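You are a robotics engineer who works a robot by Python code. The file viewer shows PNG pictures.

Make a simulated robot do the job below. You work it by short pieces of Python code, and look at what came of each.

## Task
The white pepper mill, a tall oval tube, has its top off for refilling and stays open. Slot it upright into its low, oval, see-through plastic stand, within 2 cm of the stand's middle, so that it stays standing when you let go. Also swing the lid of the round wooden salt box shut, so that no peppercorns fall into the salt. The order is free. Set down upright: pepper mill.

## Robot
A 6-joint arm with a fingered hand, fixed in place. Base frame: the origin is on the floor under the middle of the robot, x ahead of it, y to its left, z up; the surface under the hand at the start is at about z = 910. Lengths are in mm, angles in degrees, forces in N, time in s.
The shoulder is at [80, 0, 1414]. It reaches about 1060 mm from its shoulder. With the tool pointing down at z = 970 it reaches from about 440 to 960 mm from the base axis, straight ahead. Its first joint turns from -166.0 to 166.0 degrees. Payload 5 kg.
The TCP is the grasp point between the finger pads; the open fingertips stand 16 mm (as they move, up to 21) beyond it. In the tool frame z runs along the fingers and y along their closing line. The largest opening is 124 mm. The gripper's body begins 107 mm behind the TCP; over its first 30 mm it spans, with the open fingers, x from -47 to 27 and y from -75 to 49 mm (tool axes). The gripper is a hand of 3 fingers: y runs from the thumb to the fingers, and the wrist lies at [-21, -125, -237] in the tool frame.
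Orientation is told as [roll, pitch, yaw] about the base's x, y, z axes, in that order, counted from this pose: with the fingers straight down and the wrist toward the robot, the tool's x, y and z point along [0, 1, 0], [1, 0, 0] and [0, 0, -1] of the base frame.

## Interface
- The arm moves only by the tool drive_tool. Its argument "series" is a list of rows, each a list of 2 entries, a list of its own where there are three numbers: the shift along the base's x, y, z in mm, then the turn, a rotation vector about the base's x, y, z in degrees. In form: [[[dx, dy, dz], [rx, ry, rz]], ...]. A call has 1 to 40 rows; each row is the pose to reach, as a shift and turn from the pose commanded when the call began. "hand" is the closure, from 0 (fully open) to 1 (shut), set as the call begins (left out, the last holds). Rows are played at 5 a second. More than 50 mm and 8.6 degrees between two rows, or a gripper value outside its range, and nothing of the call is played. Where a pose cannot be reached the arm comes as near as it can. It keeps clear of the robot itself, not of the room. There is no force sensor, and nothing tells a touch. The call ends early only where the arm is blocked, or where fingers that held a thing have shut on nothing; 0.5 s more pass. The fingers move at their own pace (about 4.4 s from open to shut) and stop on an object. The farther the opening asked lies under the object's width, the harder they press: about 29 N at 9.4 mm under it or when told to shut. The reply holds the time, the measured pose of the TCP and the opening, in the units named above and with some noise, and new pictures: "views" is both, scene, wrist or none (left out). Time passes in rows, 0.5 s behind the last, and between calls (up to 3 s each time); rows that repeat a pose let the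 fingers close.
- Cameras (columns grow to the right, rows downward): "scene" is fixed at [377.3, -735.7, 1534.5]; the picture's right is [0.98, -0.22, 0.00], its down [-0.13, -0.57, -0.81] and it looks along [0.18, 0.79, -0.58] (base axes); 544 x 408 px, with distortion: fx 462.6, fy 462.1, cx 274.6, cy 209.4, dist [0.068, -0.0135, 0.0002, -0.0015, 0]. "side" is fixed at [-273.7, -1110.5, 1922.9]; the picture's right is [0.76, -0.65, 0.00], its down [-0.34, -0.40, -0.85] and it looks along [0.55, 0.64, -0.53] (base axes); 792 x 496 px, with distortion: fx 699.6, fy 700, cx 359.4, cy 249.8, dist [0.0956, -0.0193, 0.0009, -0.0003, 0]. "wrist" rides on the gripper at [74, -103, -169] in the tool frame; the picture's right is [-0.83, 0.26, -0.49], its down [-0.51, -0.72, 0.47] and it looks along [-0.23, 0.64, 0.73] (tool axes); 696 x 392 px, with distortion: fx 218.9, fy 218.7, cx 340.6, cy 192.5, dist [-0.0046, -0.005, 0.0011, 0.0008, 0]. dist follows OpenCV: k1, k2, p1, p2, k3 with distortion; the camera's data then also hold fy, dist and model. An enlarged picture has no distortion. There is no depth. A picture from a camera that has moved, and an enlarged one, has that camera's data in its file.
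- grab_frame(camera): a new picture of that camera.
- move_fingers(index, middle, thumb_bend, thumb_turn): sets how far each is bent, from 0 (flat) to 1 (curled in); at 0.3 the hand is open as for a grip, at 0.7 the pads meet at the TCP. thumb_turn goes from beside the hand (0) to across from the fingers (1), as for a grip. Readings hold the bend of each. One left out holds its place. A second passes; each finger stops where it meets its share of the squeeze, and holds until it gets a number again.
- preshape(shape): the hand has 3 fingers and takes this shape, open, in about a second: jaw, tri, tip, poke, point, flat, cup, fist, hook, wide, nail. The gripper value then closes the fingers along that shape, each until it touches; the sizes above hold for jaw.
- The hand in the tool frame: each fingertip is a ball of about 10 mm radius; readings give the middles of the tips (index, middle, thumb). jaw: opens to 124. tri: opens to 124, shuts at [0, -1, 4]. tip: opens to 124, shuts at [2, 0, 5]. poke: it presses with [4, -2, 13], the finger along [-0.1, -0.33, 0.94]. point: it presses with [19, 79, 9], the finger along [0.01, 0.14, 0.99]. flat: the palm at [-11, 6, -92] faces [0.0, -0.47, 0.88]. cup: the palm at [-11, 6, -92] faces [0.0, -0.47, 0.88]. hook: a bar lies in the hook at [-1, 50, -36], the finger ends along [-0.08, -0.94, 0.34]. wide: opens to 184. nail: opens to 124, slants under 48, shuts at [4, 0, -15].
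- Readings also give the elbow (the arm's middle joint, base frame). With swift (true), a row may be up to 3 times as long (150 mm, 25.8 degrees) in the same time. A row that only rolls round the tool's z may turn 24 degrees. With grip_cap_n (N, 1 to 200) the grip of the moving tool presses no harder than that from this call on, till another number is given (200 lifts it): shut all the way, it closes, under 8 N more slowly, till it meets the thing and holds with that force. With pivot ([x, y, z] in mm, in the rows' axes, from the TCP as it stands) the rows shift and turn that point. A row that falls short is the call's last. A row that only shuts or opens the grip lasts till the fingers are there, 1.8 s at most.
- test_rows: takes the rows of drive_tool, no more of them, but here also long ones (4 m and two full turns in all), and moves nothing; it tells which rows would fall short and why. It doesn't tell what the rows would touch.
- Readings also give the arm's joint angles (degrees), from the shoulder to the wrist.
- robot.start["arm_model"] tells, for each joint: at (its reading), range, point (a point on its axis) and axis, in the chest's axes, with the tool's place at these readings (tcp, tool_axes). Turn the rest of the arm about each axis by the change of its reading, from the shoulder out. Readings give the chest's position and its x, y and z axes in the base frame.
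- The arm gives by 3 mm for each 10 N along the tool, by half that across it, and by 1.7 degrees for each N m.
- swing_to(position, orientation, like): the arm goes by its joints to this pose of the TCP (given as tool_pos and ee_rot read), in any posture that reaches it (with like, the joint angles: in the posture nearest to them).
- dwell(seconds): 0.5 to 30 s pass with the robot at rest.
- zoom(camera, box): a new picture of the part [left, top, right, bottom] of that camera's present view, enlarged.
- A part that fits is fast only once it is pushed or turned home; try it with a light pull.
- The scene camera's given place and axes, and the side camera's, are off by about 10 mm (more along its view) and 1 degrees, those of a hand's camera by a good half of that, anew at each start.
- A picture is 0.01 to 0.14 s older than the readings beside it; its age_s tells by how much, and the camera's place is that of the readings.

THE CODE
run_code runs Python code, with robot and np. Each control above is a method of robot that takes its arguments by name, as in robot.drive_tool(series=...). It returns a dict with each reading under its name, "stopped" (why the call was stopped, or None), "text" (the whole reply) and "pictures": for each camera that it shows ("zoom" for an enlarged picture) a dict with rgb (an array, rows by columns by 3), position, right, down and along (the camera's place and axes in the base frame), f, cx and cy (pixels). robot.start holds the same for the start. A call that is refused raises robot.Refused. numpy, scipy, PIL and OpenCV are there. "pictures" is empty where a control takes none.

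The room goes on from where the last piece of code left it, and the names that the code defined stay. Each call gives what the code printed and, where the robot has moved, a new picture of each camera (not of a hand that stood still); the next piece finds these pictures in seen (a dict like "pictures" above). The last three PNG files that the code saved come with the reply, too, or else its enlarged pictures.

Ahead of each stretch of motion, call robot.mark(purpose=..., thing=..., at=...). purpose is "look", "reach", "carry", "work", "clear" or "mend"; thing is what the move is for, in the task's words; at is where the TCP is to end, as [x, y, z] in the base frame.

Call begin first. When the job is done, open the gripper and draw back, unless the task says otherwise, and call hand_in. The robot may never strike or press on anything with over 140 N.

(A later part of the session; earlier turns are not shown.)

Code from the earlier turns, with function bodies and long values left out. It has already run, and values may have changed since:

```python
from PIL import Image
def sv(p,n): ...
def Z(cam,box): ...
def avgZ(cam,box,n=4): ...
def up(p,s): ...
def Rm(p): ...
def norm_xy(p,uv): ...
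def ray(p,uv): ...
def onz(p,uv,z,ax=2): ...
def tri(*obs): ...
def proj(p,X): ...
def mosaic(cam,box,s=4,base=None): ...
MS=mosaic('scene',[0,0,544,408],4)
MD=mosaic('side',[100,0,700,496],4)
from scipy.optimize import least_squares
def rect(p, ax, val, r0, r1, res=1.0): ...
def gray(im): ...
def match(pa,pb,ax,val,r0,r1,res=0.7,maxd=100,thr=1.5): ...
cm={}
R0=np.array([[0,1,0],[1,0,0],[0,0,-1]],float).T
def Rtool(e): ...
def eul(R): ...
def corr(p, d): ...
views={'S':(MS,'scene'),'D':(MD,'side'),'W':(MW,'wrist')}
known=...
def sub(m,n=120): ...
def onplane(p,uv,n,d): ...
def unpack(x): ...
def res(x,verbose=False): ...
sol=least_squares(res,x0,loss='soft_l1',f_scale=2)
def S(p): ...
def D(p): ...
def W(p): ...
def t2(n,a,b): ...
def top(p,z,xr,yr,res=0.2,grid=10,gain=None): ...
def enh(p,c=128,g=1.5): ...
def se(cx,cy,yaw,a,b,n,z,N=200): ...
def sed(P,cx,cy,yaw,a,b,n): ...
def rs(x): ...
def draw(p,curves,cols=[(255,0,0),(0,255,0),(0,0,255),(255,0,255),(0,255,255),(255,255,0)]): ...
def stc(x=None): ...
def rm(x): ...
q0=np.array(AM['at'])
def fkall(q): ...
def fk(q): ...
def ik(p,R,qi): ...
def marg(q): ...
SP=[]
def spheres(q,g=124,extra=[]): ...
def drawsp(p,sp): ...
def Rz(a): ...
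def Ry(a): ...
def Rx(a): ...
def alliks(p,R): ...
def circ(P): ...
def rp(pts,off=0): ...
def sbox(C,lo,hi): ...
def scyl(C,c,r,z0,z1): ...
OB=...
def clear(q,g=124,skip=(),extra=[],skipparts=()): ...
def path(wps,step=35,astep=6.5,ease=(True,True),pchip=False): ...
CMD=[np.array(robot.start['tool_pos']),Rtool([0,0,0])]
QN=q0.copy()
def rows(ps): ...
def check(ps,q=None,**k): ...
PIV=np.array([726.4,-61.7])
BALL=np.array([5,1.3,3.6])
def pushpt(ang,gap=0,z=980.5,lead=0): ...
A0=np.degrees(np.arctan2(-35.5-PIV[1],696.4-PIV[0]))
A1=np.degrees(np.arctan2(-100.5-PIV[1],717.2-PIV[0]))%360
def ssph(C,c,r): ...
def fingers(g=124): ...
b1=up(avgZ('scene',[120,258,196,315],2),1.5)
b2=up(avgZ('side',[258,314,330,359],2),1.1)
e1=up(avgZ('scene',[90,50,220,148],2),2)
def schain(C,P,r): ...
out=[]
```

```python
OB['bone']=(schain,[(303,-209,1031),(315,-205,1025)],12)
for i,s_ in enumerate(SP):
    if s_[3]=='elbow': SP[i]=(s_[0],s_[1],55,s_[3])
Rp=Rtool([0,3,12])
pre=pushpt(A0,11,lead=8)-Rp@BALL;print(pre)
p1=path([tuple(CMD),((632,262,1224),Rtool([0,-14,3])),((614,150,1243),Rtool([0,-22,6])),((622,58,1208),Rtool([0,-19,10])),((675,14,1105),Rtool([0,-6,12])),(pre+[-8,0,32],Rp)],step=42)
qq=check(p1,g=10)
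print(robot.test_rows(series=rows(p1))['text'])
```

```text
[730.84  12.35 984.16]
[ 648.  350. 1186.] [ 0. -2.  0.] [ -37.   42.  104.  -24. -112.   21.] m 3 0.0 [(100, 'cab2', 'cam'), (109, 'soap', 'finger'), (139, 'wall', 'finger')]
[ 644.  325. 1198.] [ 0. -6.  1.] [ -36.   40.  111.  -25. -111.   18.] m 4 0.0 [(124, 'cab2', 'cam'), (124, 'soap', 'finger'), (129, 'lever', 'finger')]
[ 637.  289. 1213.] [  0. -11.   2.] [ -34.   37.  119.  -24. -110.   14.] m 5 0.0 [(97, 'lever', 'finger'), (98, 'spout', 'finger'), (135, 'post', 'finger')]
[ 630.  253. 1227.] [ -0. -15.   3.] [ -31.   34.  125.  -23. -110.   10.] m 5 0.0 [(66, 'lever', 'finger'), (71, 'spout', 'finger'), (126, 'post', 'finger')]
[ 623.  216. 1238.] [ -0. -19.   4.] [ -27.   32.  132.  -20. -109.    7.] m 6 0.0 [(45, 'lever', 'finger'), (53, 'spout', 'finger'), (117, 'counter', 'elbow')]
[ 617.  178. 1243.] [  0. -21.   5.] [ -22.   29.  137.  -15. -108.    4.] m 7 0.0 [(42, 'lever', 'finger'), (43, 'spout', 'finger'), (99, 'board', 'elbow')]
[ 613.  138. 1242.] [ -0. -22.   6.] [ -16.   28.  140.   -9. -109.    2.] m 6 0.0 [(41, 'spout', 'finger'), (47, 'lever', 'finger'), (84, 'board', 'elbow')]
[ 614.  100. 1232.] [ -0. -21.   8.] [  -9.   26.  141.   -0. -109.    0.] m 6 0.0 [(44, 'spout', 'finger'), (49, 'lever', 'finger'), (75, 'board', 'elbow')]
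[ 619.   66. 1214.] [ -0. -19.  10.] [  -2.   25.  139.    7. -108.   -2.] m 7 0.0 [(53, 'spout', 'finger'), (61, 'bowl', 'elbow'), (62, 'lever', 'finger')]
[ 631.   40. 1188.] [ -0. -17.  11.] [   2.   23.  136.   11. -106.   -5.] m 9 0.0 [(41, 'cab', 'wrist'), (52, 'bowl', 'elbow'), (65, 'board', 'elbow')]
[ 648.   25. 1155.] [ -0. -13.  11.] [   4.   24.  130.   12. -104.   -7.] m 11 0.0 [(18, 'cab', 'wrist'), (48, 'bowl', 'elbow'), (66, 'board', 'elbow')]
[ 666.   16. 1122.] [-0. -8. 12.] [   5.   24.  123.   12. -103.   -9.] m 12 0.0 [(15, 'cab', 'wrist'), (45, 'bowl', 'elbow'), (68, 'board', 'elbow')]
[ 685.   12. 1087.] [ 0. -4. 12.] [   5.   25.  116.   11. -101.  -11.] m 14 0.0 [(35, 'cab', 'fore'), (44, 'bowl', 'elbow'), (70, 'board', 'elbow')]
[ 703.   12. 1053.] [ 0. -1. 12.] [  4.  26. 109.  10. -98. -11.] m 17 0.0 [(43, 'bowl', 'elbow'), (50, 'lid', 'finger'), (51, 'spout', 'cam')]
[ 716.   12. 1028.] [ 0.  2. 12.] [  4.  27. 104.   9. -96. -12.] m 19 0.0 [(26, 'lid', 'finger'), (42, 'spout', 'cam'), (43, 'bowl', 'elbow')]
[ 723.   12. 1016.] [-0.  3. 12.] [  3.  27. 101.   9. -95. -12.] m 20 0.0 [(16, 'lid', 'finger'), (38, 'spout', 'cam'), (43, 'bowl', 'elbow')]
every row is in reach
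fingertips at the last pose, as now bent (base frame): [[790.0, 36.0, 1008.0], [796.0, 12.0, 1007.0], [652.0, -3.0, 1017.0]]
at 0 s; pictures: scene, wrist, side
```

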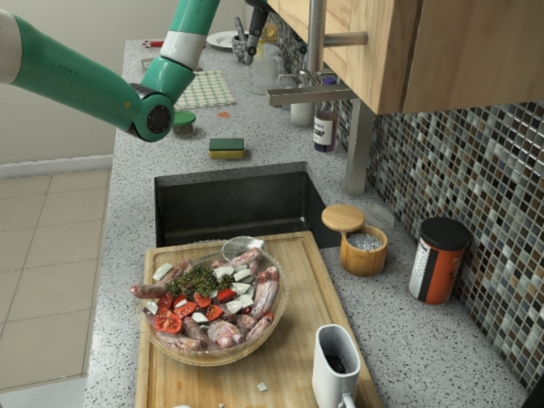

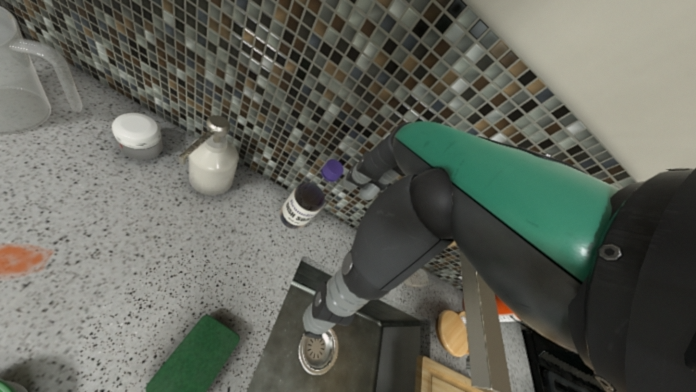

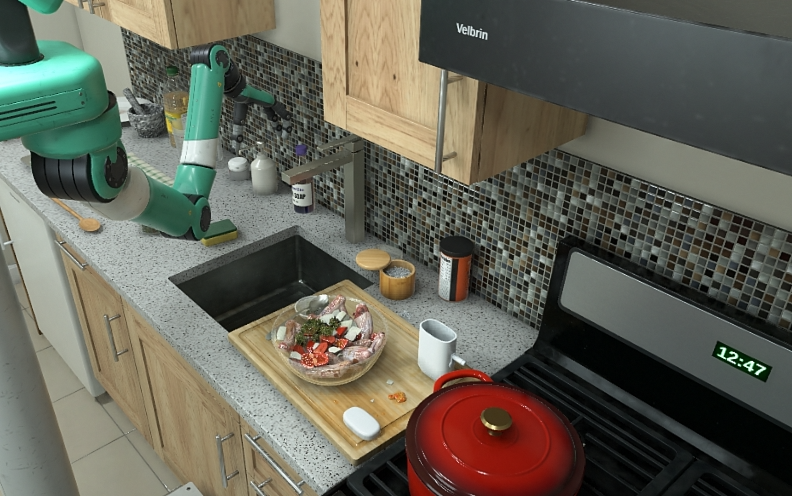

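```python
LOG=[]
def after(r):
    global QN
    QN=np.array(r['joint angles']);LOG.append(r);print(r['text']);return r
def go(ps,**k):
    r=robot.drive_tool(series=rows(ps),**k)
    CMD[0],CMD[1]=np.array(ps[-1][0],float),ps[-1][1]
    print('cmd',CMD[0],eul(CMD[1]),'stopped',r['stopped']);return after(r)
Rp=Rtool([0,2,10]);pre=pushpt(A0,11,lead=8)-Rp@BALL
p1=path([tuple(CMD),((632,262,1224),Rtool([0,-14,1])),((615,152,1243),Rtool([0,-22,2])),((621,68,1210),Rtool([0,-22,3])),((668,27,1108),Rtool([0,-12,7])),(pre+[-8,1,32],Rp)],step=42)
qq=check(p1,g=10)
q=QN;mn=99;mm=99
for p,R in p1:
    q,_=ik(p,R,q);mn=min(mn,clear(q,g=10,skip=('lid',))[0][0]);mm=min(mm,marg(q))
tr=robot.test_rows(series=rows(p1))['text'];print(mn,mm,tr)
if mn>=28 and 'every row' in tr:
    robot.mark(purpose='reach',thing='lid of the salt box',at=[float(v) for v in pre])
    after(robot.preshape(shape='poke'))
    go(p1)
```

```text
[ 648.  349. 1187.] [ 0. -2.  0.] [ -37.   42.  104.  -24. -112.   21.] m 3 0.0 [(100, 'cab2', 'cam'), (109, 'soap', 'finger'), (139, 'wall', 'finger')]
[ 643.  323. 1199.] [ 0. -6.  0.] [ -36.   40.  111.  -25. -111.   18.] m 4 0.0 [(125, 'cab2', 'cam'), (125, 'soap', 'finger'), (126, 'lever', 'finger')]
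[ 636.  285. 1215.] [  0. -12.   1.] [ -34.   37.  119.  -26. -110.   14.] m 5 0.0 [(92, 'lever', 'finger'), (94, 'spout', 'finger'), (133, 'post', 'finger')]
[ 629.  246. 1229.] [ -0. -16.   1.] [ -31.   34.  126.  -25. -110.   10.] m 5 0.0 [(60, 'lever', 'finger'), (66, 'spout', 'finger'), (126, 'post', 'finger')]
[ 622.  207. 1240.] [ -0. -19.   2.] [ -28.   31.  133.  -23. -109.    7.] m 6 0.0 [(42, 'lever', 'finger'), (51, 'spout', 'finger'), (115, 'counter', 'elbow')]
[ 616.  166. 1244.] [ -0. -22.   2.] [ -22.   29.  138.  -18. -108.    5.] m 7 0.0 [(43, 'spout', 'finger'), (44, 'lever', 'finger'), (98, 'board', 'elbow')]
[ 614.  124. 1238.] [  0. -22.   2.] [ -16.   27.  140.  -12. -108.    3.] m 7 0.0 [(39, 'spout', 'finger'), (45, 'lever', 'finger'), (81, 'board', 'elbow')]
[ 617.   86. 1223.] [  0. -22.   3.] [  -9.   24.  141.   -6. -106.    2.] m 6 0.0 [(45, 'spout', 'finger'), (53, 'lever', 'finger'), (67, 'board', 'elbow')]
[ 626.   56. 1196.] [ -0. -22.   3.] [  -4.   20.  140.   -0. -101.    0.] m 7 0.0 [(58, 'board', 'elbow'), (58, 'spout', 'finger'), (66, 'lever', 'finger')]
[ 641.   39. 1161.] [ -0. -18.   5.] [ -0.  19. 135.   4. -99.  -2.] m 12 0.0 [(56, 'board', 'elbow'), (62, 'cab', 'wrist'), (70, 'counter', 'elbow')]
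[ 659.   30. 1125.] [ -0. -14.   6.] [  2.  19. 128.   6. -97.  -4.] m 18 0.0 [(48, 'cab', 'wrist'), (57, 'board', 'elbow'), (68, 'bowl', 'elbow')]
[ 679.   24. 1089.] [  0. -10.   8.] [  2.  20. 121.   7. -95.  -6.] m 20 0.0 [(55, 'cab', 'wrist'), (58, 'board', 'elbow'), (58, 'spout', 'cam')]
[ 700.   19. 1053.] [ 0. -4.  9.] [  3.  23. 113.   8. -94.  -8.] m 21 0.0 [(38, 'spout', 'cam'), (51, 'lid', 'finger'), (54, 'bowl', 'elbow')]
[ 715.   15. 1028.] [-0. -0. 10.] [  3.  25. 106.   8. -94. -10.] m 21 0.0 [(27, 'lid', 'finger'), (34, 'spout', 'cam'), (47, 'bowl', 'elbow')]
[ 723.   13. 1016.] [-0.  2. 10.] [  3.  26. 102.   7. -94. -10.] m 21 0.0 [(16, 'lid', 'finger'), (34, 'spout', 'cam'), (45, 'bowl', 'elbow')]
34 3.345337185266601 every row is in reach
fingertips at the last pose, as now bent (base frame): [[791.0, 35.0, 1009.0], [796.0, 10.0, 1008.0], [651.0, 1.0, 1016.0]]
clock: 1.6
tool_pos: [650.4, 361.8, 1180.7]
ee_rot: [-0.1, 0.0, 0.1]
finger_gap: 0.0
shape: poke
bend: [0.7, 0.9, 1.0, 0.85]
fingertips: [[4.5, 2.1, 4.4], [-13.6, -3.2, -52.2], [19.6, 0.4, -43.1]]
joint angles: [-37.4, 43.6, 0.0, 101.0, -23.2, -111.9, 22.2]
elbow: [329.7, 189.1, 1138.9]
chest position: [-0.5, 0.4, 1413.8]
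chest axes: [[1.0, -0.0002, 0.0], [0.0002, 1.0, 0.0], [0.0, 0.0, 1.0]]
cmd [ 722.6    13.34 1016.14] [-0.  2. 10.] stopped None
clock: 5.1
tool_pos: [722.5, 12.4, 1015.3]
ee_rot: [0.0, 2.3, 10.2]
finger_gap: 0.0
shape: poke
bend: [0.71, 0.93, 1.0, 1.0]
fingertips: [[5.4, 0.4, 3.3], [-13.5, -4.0, -57.0], [8.0, -5.9, -49.1]]
joint angles: [3.0, 26.5, 0.0, 101.9, 7.5, -94.3, -10.3]
elbow: [301.6, -12.1, 1059.6]
joints allow a turn about the tool's z of: [80.0, -80.0]
chest position: [-0.5, 0.3, 1413.8]
chest axes: [[1.0, -0.0002, 0.0], [0.0002, 1.0, 0.0], [0.0, 0.0, 1.0]]
at 5 s; pictures: scene, wrist, side
```

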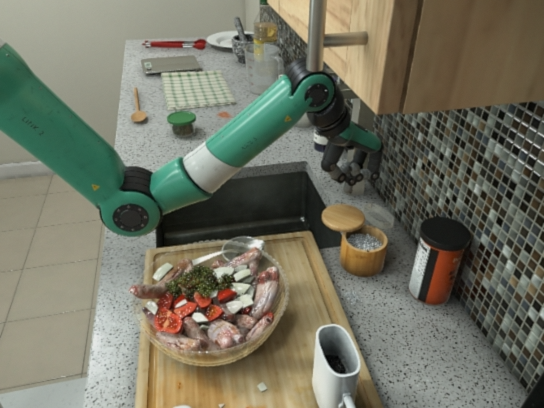

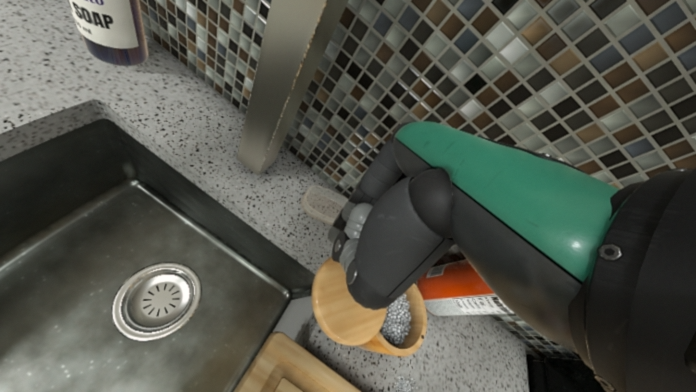

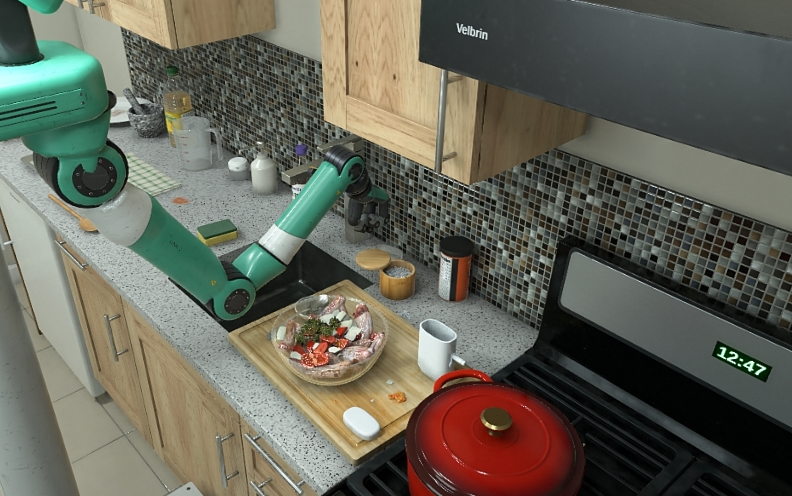

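```python
def pose(r): return np.array(r['tool_pos']),Rtool(r['ee_rot'])
def tipsw(r): p,R=pose(r);return p+np.array(r['fingertips'])@R.T
r1=LOG[-1]
f1=up(avgZ('scene',[305,135,425,240],2),2);f2=up(avgZ('side',[325,180,425,275],2),1.6)
tp=[(c,10,'') for c in tipsw(r1)]
Image.fromarray(drawsp(S(f1),tp)).save('a.png');Image.fromarray(drawsp(D(f2),tp)).save('b.png')
MW2=mosaic('wrist',[0,0,600,392],4)
ws2=up(avgZ('wrist',[290,175,390,245],4),2)
Image.fromarray(draw(enh(W(ws2),100,2),stc())).save('c.png')
```

```text
at 5 s; pictures: a.png, b.png, c.png
```

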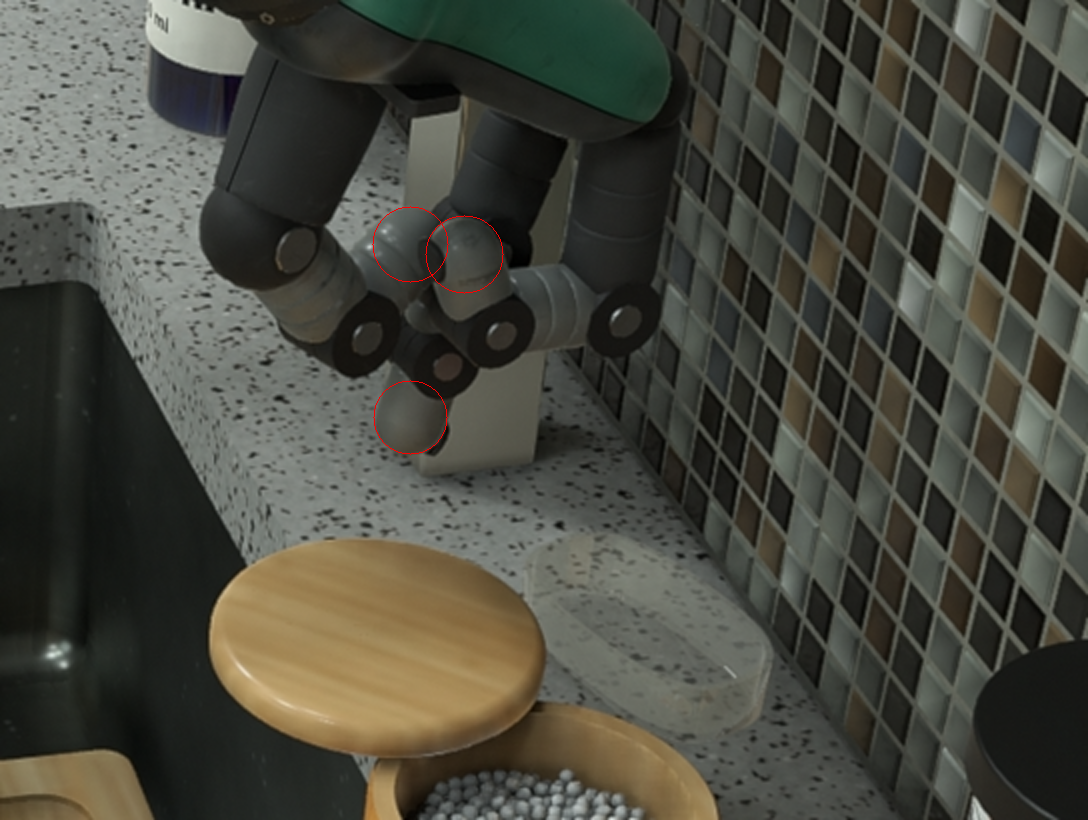

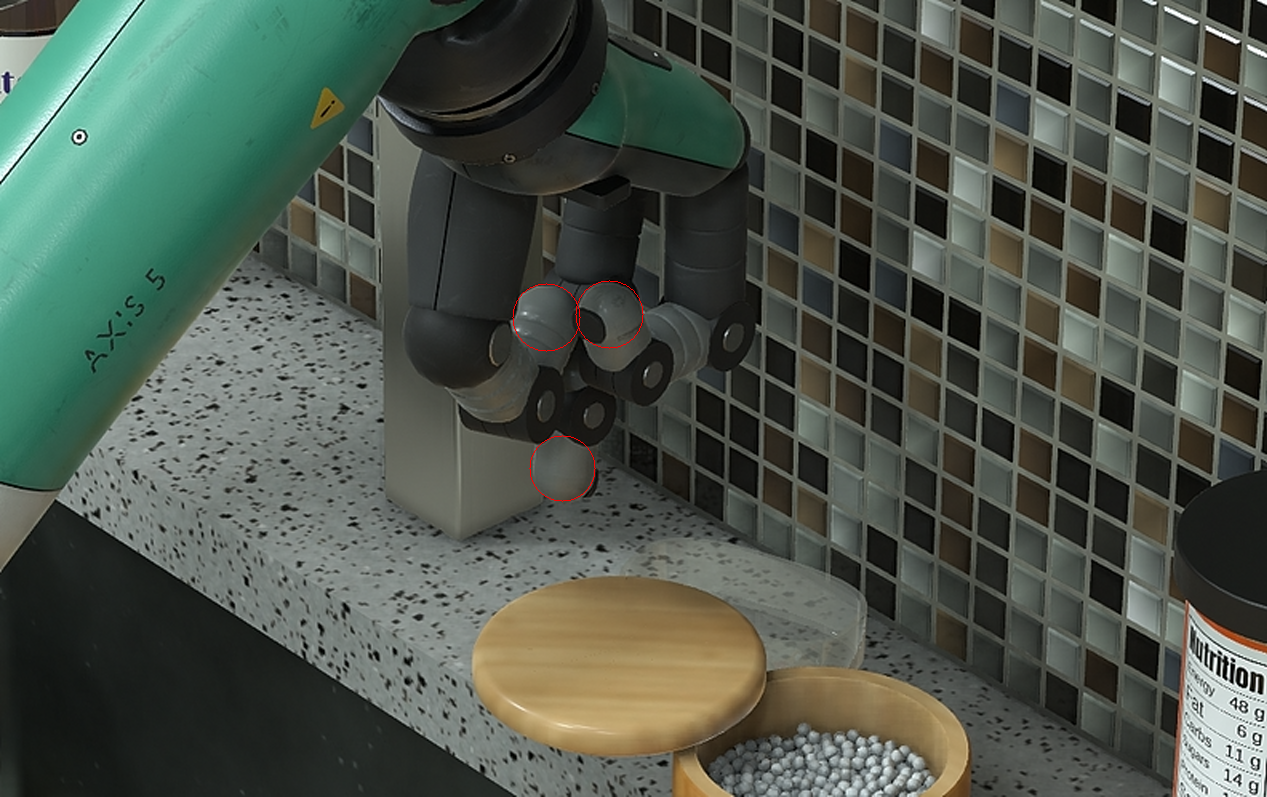

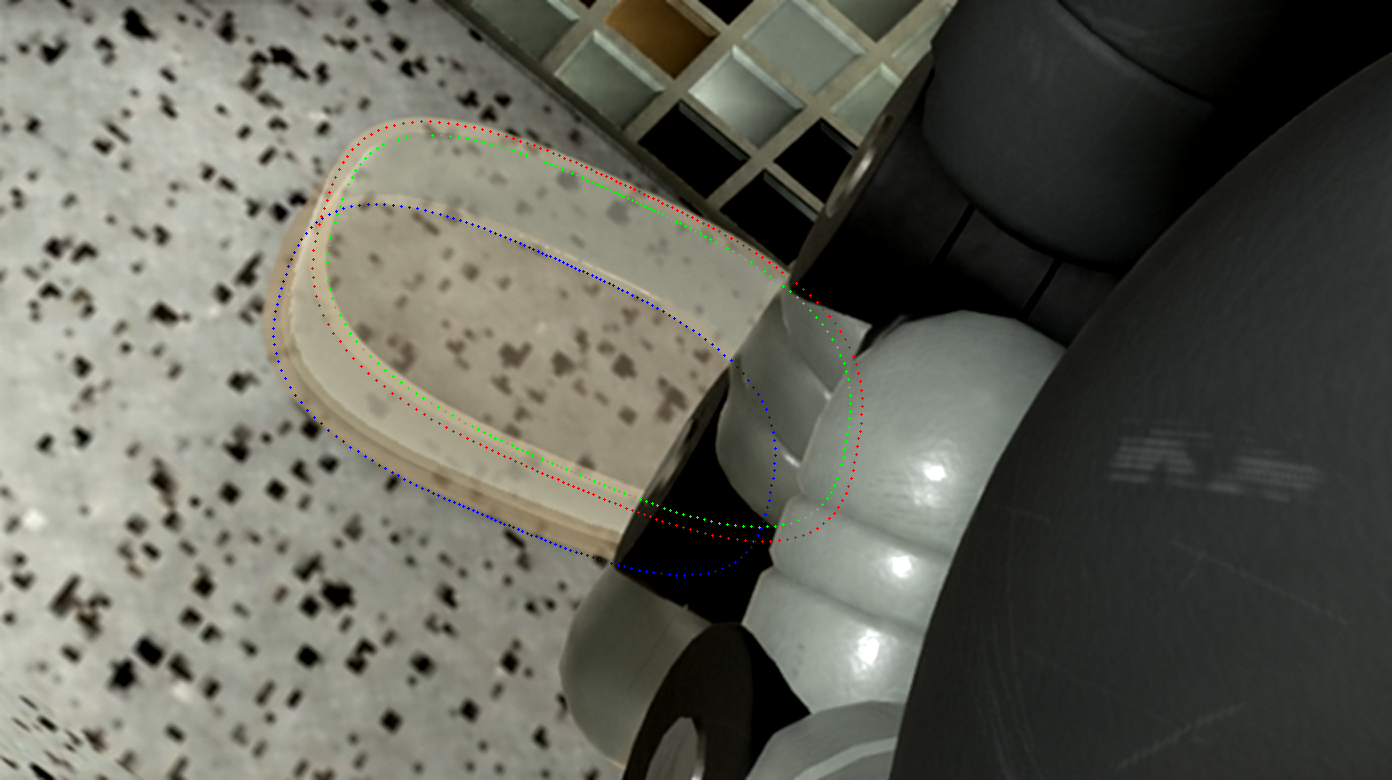

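```python
BALL=np.array([5.4,0.4,3.3])
def ppose(a,gap=0):
    u=np.clip((a-A0)/(A1-A0),0,1);R=Rtool([0,2,10-14*u]);return pushpt(a,gap,z=981,lead=8*(1-u))-R@BALL,R
pe=ppose(A0,10)
pa=path([tuple(CMD),(pe[0]+[0,0,12],pe[1]),(ppose(A0,7)[0]+[0,0,1],pe[1])],step=14,ease=(True,False))
pb=[ppose(A0,1)]+[ppose(A0+d) for d in (6,13,20,25)]
check(pa+pb+[ppose(a) for a in np.linspace(A0+35,A1,6)],g=0,skip=('lid','salt'))
robot.mark(purpose='work',thing='lid of the salt box',at=[float(v) for v in ppose(A1)[0]])
r=go(pa+pb)
def lidc(a): return PIV+39.9*np.array([np.cos(np.radians(a)),np.sin(np.radians(a))])
def showsalt(a):
    f1=up(avgZ('scene',[300,190,410,282],2),2);f2=up(avgZ('side',[335,235,435,305],2),1.4)
    cs=[se(717.2,-100.5,0,42.2,42.2,2,974.1,80),se(*lidc(a),0,41.4,41.4,2,984,80),np.array([[707.98,-138.98,974.12]]),se(717.2,-100.5,0,41.5,41.5,2,911,80)]
    Image.fromarray(draw(S(f1),cs)).save('a.png');Image.fromarray(draw(D(f2),cs)).save('b.png');return f1,f2
f1,f2=showsalt(A0+25)
```

```text
[ 725.   13. 1013.] [-0.  2. 10.] [  3.  26. 102.   7. -94. -10.] m 21 0.0 [(34, 'spout', 'cam'), (45, 'bowl', 'elbow'), (57, 'wall', 'finger')]
[ 728.   13. 1006.] [-0.  2. 10.] [  3.  26. 100.   7. -92. -10.] m 23 0.0 [(34, 'spout', 'cam'), (45, 'bowl', 'elbow'), (53, 'wall', 'finger')]
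[731.  11. 996.] [ 0.  2. 10.] [  3.  26.  99.   8. -91. -11.] m 24 0.0 [(36, 'spout', 'cam'), (45, 'bowl', 'elbow'), (51, 'wall', 'finger')]
[729.   9. 985.] [ 0.  2. 10.] [  3.  25.  99.   8. -90. -11.] m 25 0.0 [(38, 'spout', 'cam'), (46, 'bowl', 'elbow'), (52, 'wall', 'finger')]
[726.   4. 984.] [ 0.  2. 10.] [  4.  25.  99.   8. -90. -12.] m 25 0.0 [(43, 'spout', 'cam'), (46, 'bowl', 'elbow'), (56, 'wall', 'finger')]
[718.   2. 984.] [0. 2. 9.] [  4.  24. 101.   8. -90. -11.] m 25 0.0 [(43, 'spout', 'cam'), (48, 'bowl', 'elbow'), (57, 'counter', 'finger')]
[710.   0. 984.] [0. 2. 8.] [  4.  23. 103.   7. -91. -10.] m 24 0.0 [(44, 'spout', 'cam'), (48, 'bowl', 'fore'), (57, 'counter', 'finger')]
[703.  -2. 984.] [0. 2. 8.] [  4.  22. 104.   7. -91. -10.] m 24 0.0 [(45, 'spout', 'cam'), (47, 'bowl', 'fore'), (57, 'counter', 'finger')]
[697.  -5. 984.] [0. 2. 7.] [  5.  21. 105.   7. -92.  -9.] m 23 0.0 [(46, 'bowl', 'fore'), (46, 'spout', 'cam'), (57, 'board', 'finger')]
[687. -11. 984.] [0. 2. 6.] [  5.  20. 107.   6. -92.  -9.] m 23 0.0 [(44, 'bowl', 'fore'), (50, 'spout', 'cam'), (51, 'board', 'finger')]
[674. -24. 984.] [-0.  2.  4.] [  6.  18. 110.   6. -93.  -8.] m 22 0.0 [(41, 'bowl', 'fore'), (45, 'board', 'finger'), (57, 'counter', 'finger')]
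[664. -40. 984.] [-0.  2.  2.] [  8.  17. 111.   6. -94.  -8.] m 21 0.0 [(36, 'bowl', 'fore'), (42, 'board', 'finger'), (57, 'counter', 'finger')]
[660. -58. 984.] [ 0.  2. -0.] [ 10.  17. 112.   6. -94.  -8.] m 21 0.0 [(32, 'bowl', 'fore'), (42, 'board', 'finger'), (52, 'food', 'fore')]
[660. -77. 984.] [-0.  2. -2.] [ 11.  17. 111.   5. -94.  -7.] m 21 0.0 [(27, 'bowl', 'fore'), (42, 'board', 'finger'), (45, 'food', 'fore')]
[666. -94. 984.] [ 0.  2. -4.] [ 13.  18. 110.   5. -93.  -7.] m 22 0.0 [(23, 'bowl', 'fore'), (37, 'food', 'fore'), (43, 'board', 'finger')]
cmd [697.36  -4.57 984.31] [0.   2.   7.03] stopped None
clock: 7.2
tool_pos: [697.2, -3.7, 984.1]
ee_rot: [0.0, 1.6, 7.2]
finger_gap: 0.0
shape: poke
bend: [0.71, 0.93, 1.0, 1.0]
fingertips: [[5.4, 0.4, 3.3], [-13.5, -4.0, -57.0], [8.0, -5.9, -49.1]]
joint angles: [4.6, 20.8, 0.0, 105.4, 6.8, -91.3, -9.6]
elbow: [263.0, -14.4, 1037.4]
joints allow a turn about the tool's z of: [80.0, -80.0]
chest position: [-0.6, 0.3, 1413.8]
chest axes: [[1.0, -0.0002, 0.0001], [0.0002, 1.0, 0.0], [-0.0001, 0.0, 1.0]]
at 7 s; pictures: scene, wrist, side, a.png, b.png
```

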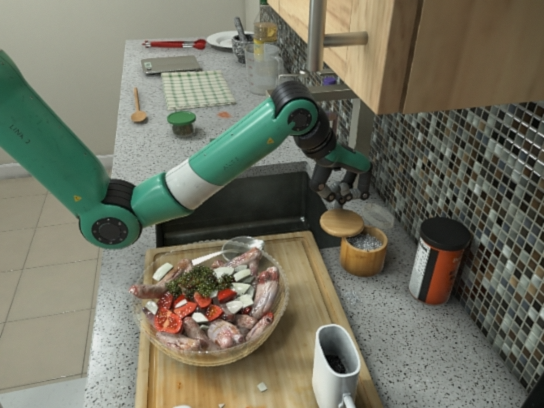

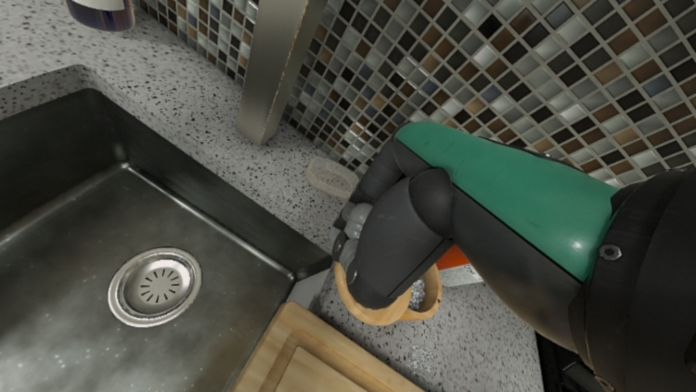

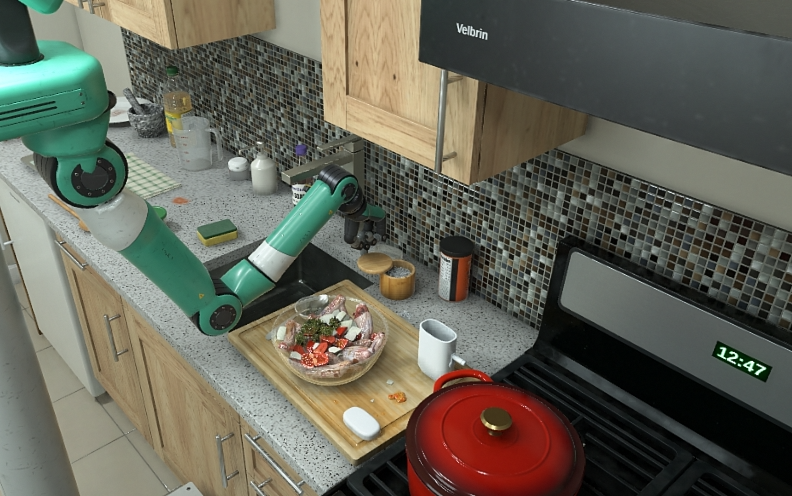

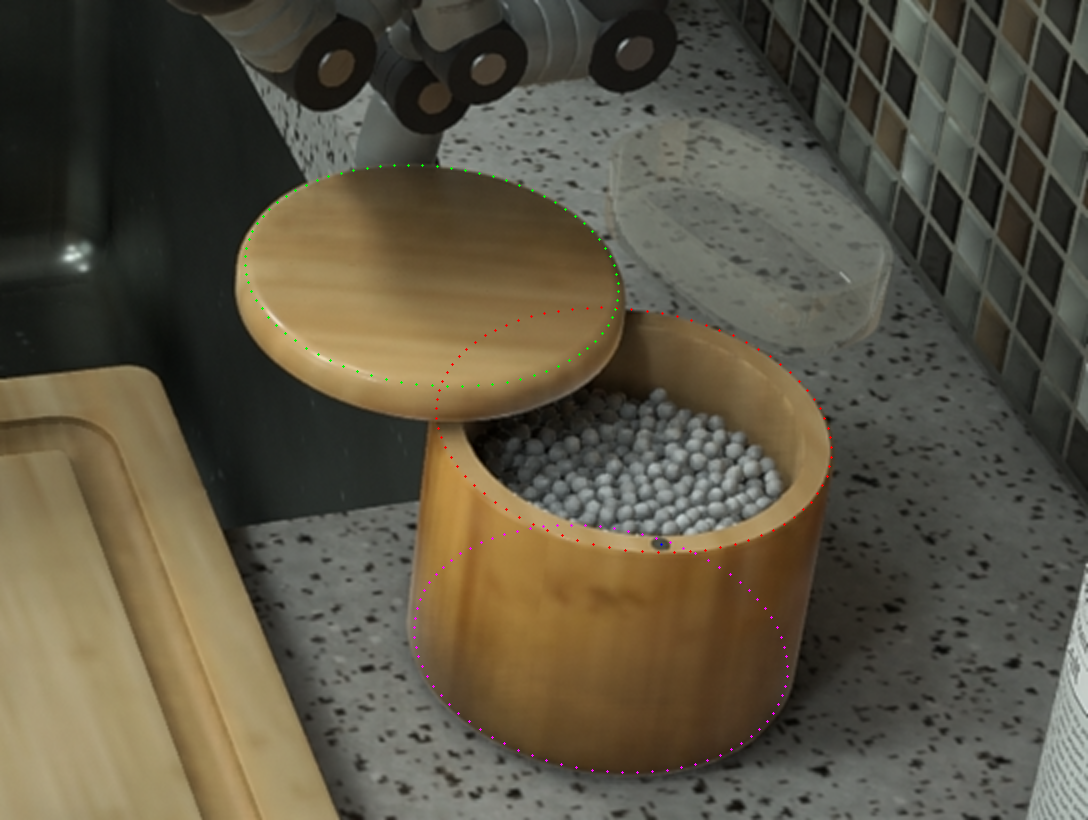

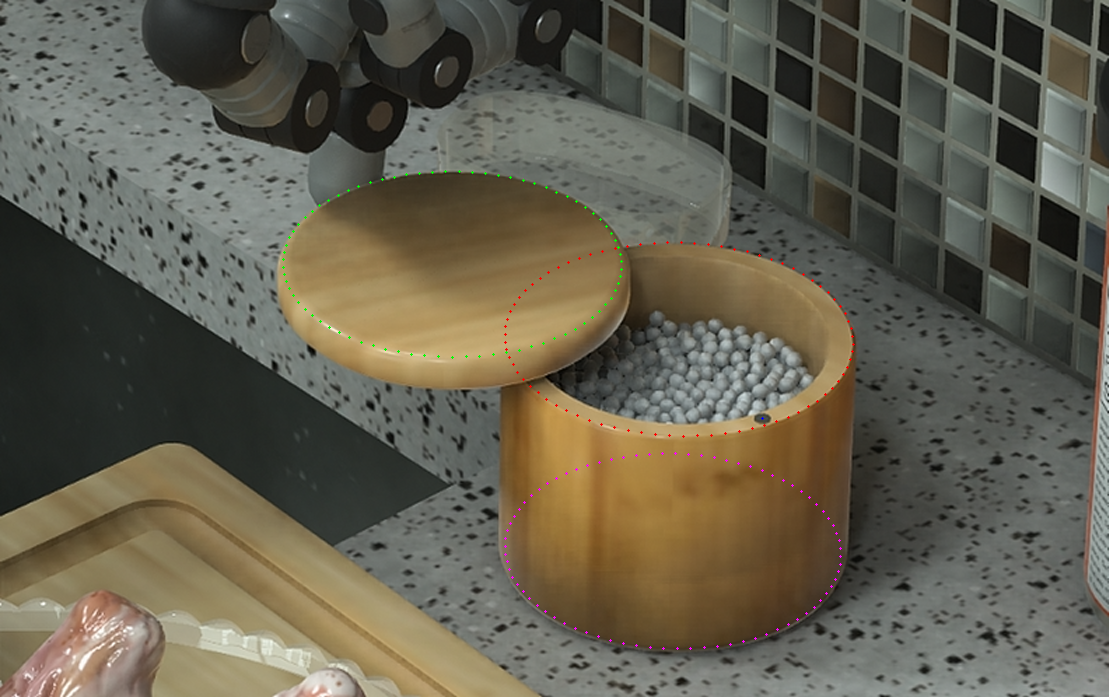

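```python
angs=list(A0+25+np.cumsum([5,9,10,10,10,10,10,9,8,6,3.5]))+[A1]
print(np.array(angs))
pc=[ppose(a,gap=1.5*np.clip((a-200)/50,0,1)) for a in angs]
r=go(pc)
f1,f2=showsalt(A1)
```

```text
[168.87 177.87 187.87 197.87 207.87 217.87 227.87 236.87 244.87 250.87 254.37 256.66]
cmd [664.28 -93.5  984.31] [ 0.  2. -4.] stopped None
clock: 10.0
tool_pos: [664.4, -94.6, 983.5]
ee_rot: [0.2, 2.0, -3.7]
finger_gap: 0.0
shape: poke
bend: [0.71, 0.93, 1.0, 1.0]
fingertips: [[5.4, 0.4, 3.3], [-13.5, -4.0, -57.0], [8.0, -5.9, -49.1]]
joint angles: [13.1, 17.7, 0.0, 110.1, 5.4, -93.2, -7.3]
elbow: [238.4, -37.8, 1028.0]
joints allow a turn about the tool's z of: [80.0, -70.0]
chest position: [-0.5, 0.2, 1413.8]
chest axes: [[1.0, -0.0002, 0.0], [0.0002, 1.0, 0.0], [0.0, 0.0, 1.0]]
at 10 s; pictures: scene, wrist, side, a.png, b.png
```

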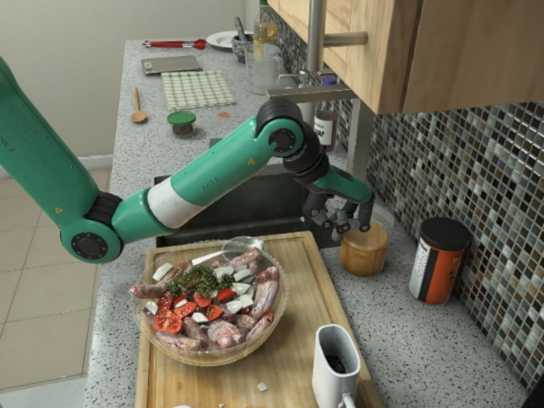

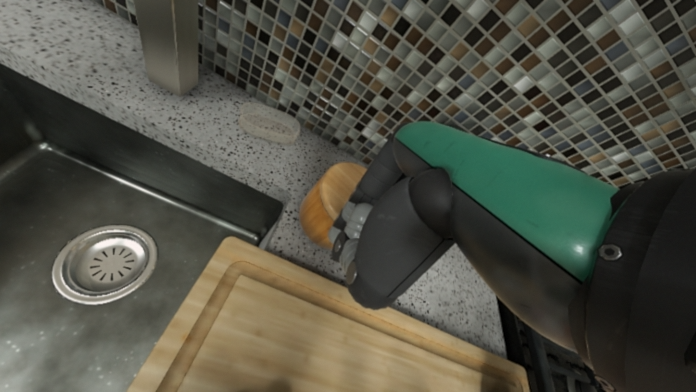

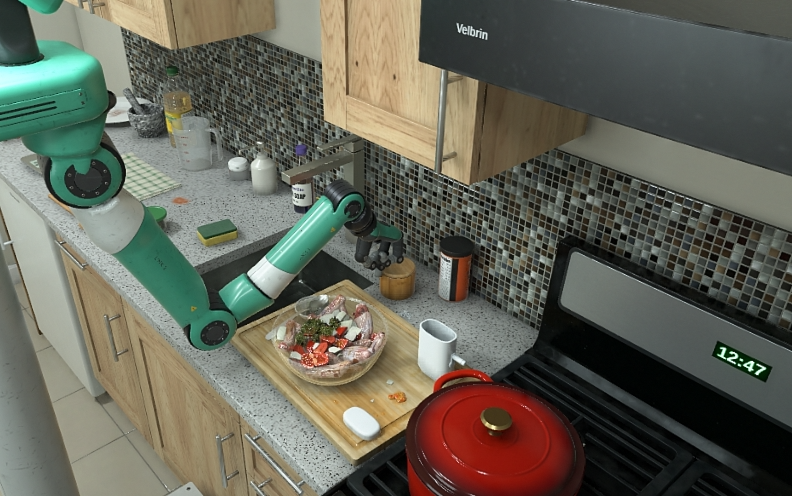

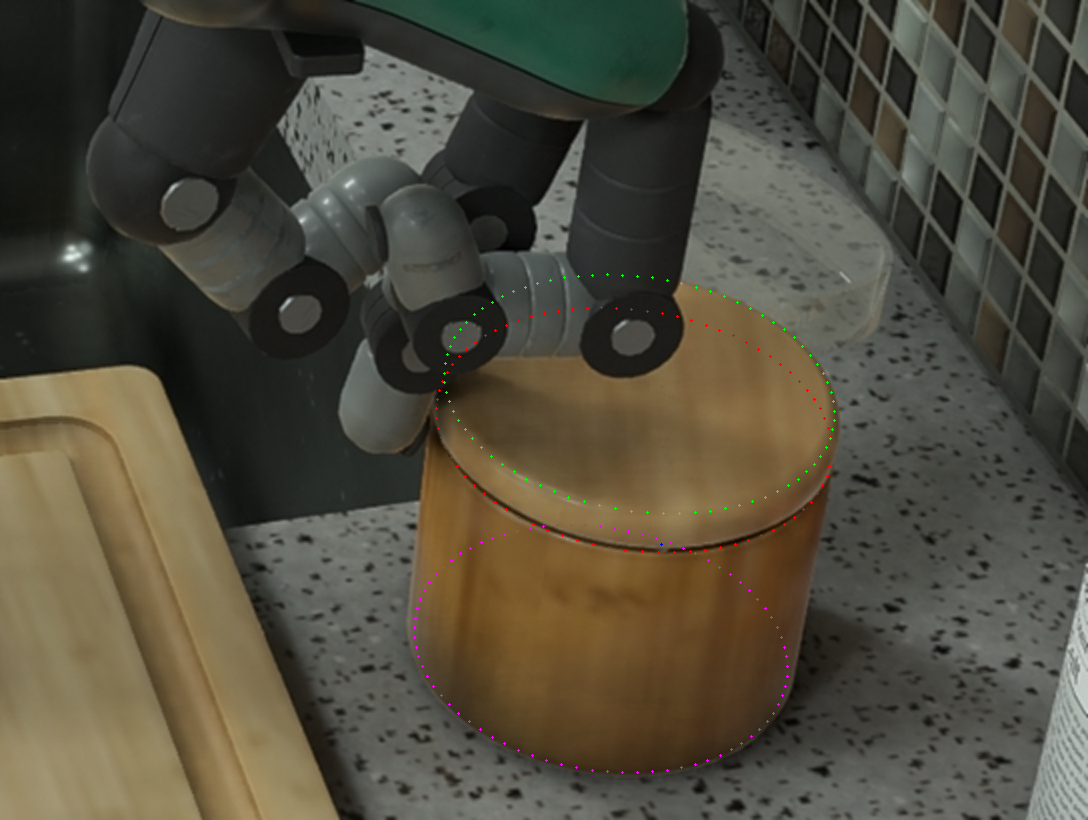

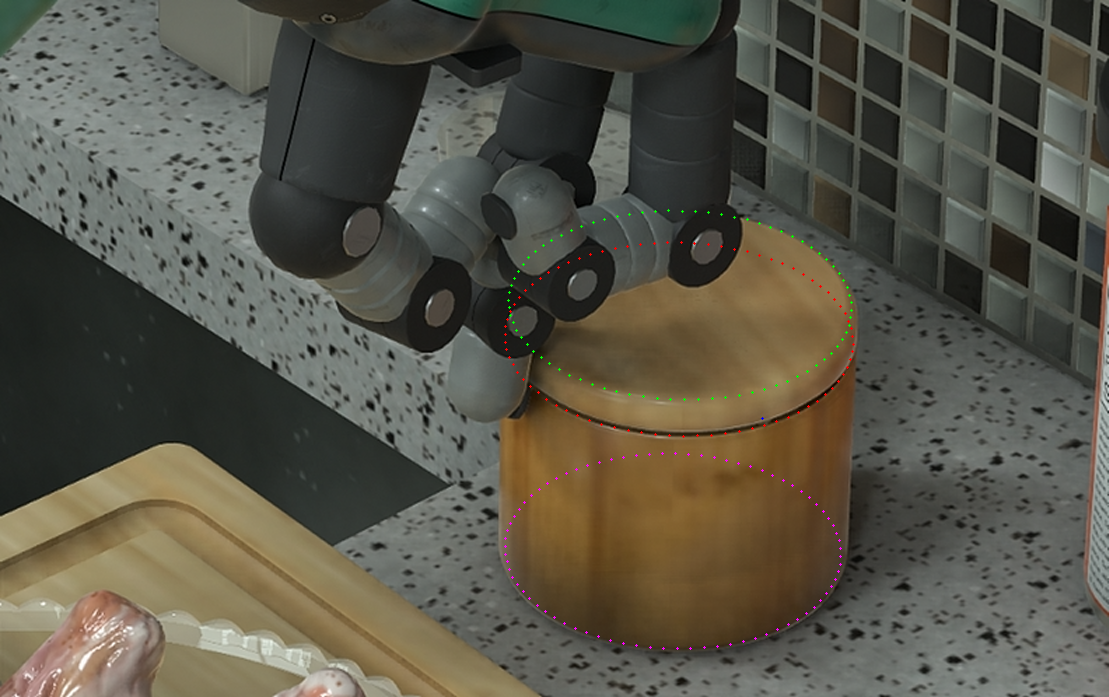

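```python
r3=LOG[-1]
MW3=mosaic('wrist',[0,0,600,392],4)
ws3=up(avgZ('wrist',[228,98,312,150],6),2)
views['W2']=(MW2,'wrist');views['W3']=(MW3,'wrist')
for k,M in (('W2',MW2),('W3',MW3)):
    cm['S',k,2]=match(S(MS),W(M),2,910,(500,860),(-500,500),maxd=15,thr=1)
    cm['D',k,2]=match(D(MD),W(M),2,910,(500,860),(-500,500),maxd=15,thr=1)
    cm['D',k,0]=match(D(MD),W(M),0,850,(-500,500),(900,1380),res=1.2,maxd=12,thr=1)
cms={k:sub(v,80) for k,v in cm.items()}
def res(x,verbose=False):
    Dd=unpack(x);r=[]
    r+=list(Dd['scene']/[7,7,12,.7,.7,.7]);r+=list(Dd['side']/[7,7,12,.7,.7,.7]);r+=list(Dd['wrist']/[4,4,6,.4,.4,.4])
    r+=[(x[18]-910)/4,x[20]/2]
    V={k:corr(p,Dd[c]) for k,(p,c) in views.items()}
    for i,k in enumerate(('W','W2','W3')):
        d=x[21+6*i:27+6*i];V[k]=corr(V[k],d);r+=list(d/[.3,.3,.3,.06,.06,.06])
    for (a,b,ax),(ua,ub) in cms.items():
        n,d=(np.array([0,0,1.]),x[18]) if ax==2 else (np.array([np.cos(np.radians(x[20])),np.sin(np.radians(x[20])),0]),x[19])
        e=proj(V[b],onplane(V[a],ua,n,d))-ub
        if verbose: print(a,b,ax,np.sqrt((e**2).mean()))
        r+=list(e.ravel()/(0.8 if ax==2 else 2))
    for p,c,uv,X,sg in known:
        q=corr(p,Dd[c]);e=(proj(q,X)[0]-uv)/q['f']*((X-q['position'])@q['along'])
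        if verbose: print(c,e)
        r+=list(e/sg)
    return np.array(r)
sol2=least_squares(res,np.r_[sol.x,np.zeros(18)],loss='soft_l1',f_scale=2);res(sol2.x,True);print(sol2.x)
print(np.sqrt(np.diag(np.linalg.inv(sol2.jac.T@sol2.jac)))[:21])
CAL=unpack(sol2.x);ZC=sol2.x[18]
def Wk(p,i): return corr(W(p),sol2.x[21+6*i:27+6*i])
sv(enh(ws3,115,3),'a.png');sv(enh(ws2,110,2.5),'b.png')
```

```text
1140 1113 shift [0.27 1.82 0.  ] range [ 649.47 -433.66  910.  ] [846.75 460.71 910.  ]
1492 1444 shift [0.26 1.67 0.  ] range [ 656.93 -444.47  910.  ] [848.77 462.59 910.  ]
165 134 shift [0.   1.37 0.11] range [850.   -53.05 913.73] [ 850.    382.82 1161.39]
828 817 shift [ 1.98 -0.05  0.  ] range [ 638.04 -413.93  910.  ] [847.12 291.86 910.  ]
863 852 shift [ 2.   -0.13  0.  ] range [ 643.   -448.79  910.  ] [853.29 291.71 910.  ]
215 185 shift [ 0.   -0.02  0.87] range [ 850.   -337.51  910.98] [ 850.   122.8 1142.7]
S D 2 0.2909183783531776
S W 2 0.5529417813559416
D W 2 0.3508755906564107
S D 0 0.46586218726788814
D W 0 1.1614095480859932
S W2 2 0.5759344866202052
D W2 2 0.37934399574372185
D W2 0 1.304487407458988
S W3 2 0.5026631979370121
D W3 2 0.4110919709378092
D W3 0 1.1701671052338285
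scene [-0.25 -1.69]
side [ 0.1  -0.98]
side [-0.68  2.14]
side [0.71 0.96]
wrist [-2.25 -0.65]
wrist [-0.25 -3.34]
wrist [-0.59 -1.42]
[ 16.24   3.68  -2.36   0.35   0.4   -0.09   2.13   3.89   1.37  -0.34   0.04   0.35   4.4    3.03  -0.22   0.03  -0.05  -0.05 910.04 850.84   0.03
   0.04   0.09  -0.09   0.04  -0.03   0.02   0.42  -0.28   0.52  -0.07   0.05   0.    -0.35   0.31  -0.41   0.01  -0.01  -0.02]
[1.44 0.98 1.49 0.01 0.05 0.04 2.03 0.98 1.98 0.01 0.05 0.03 1.01 0.93 1.08 0.05 0.05 0.06 1.08 0.99 0.07]
at 10 s; pictures: a.png, b.png
```

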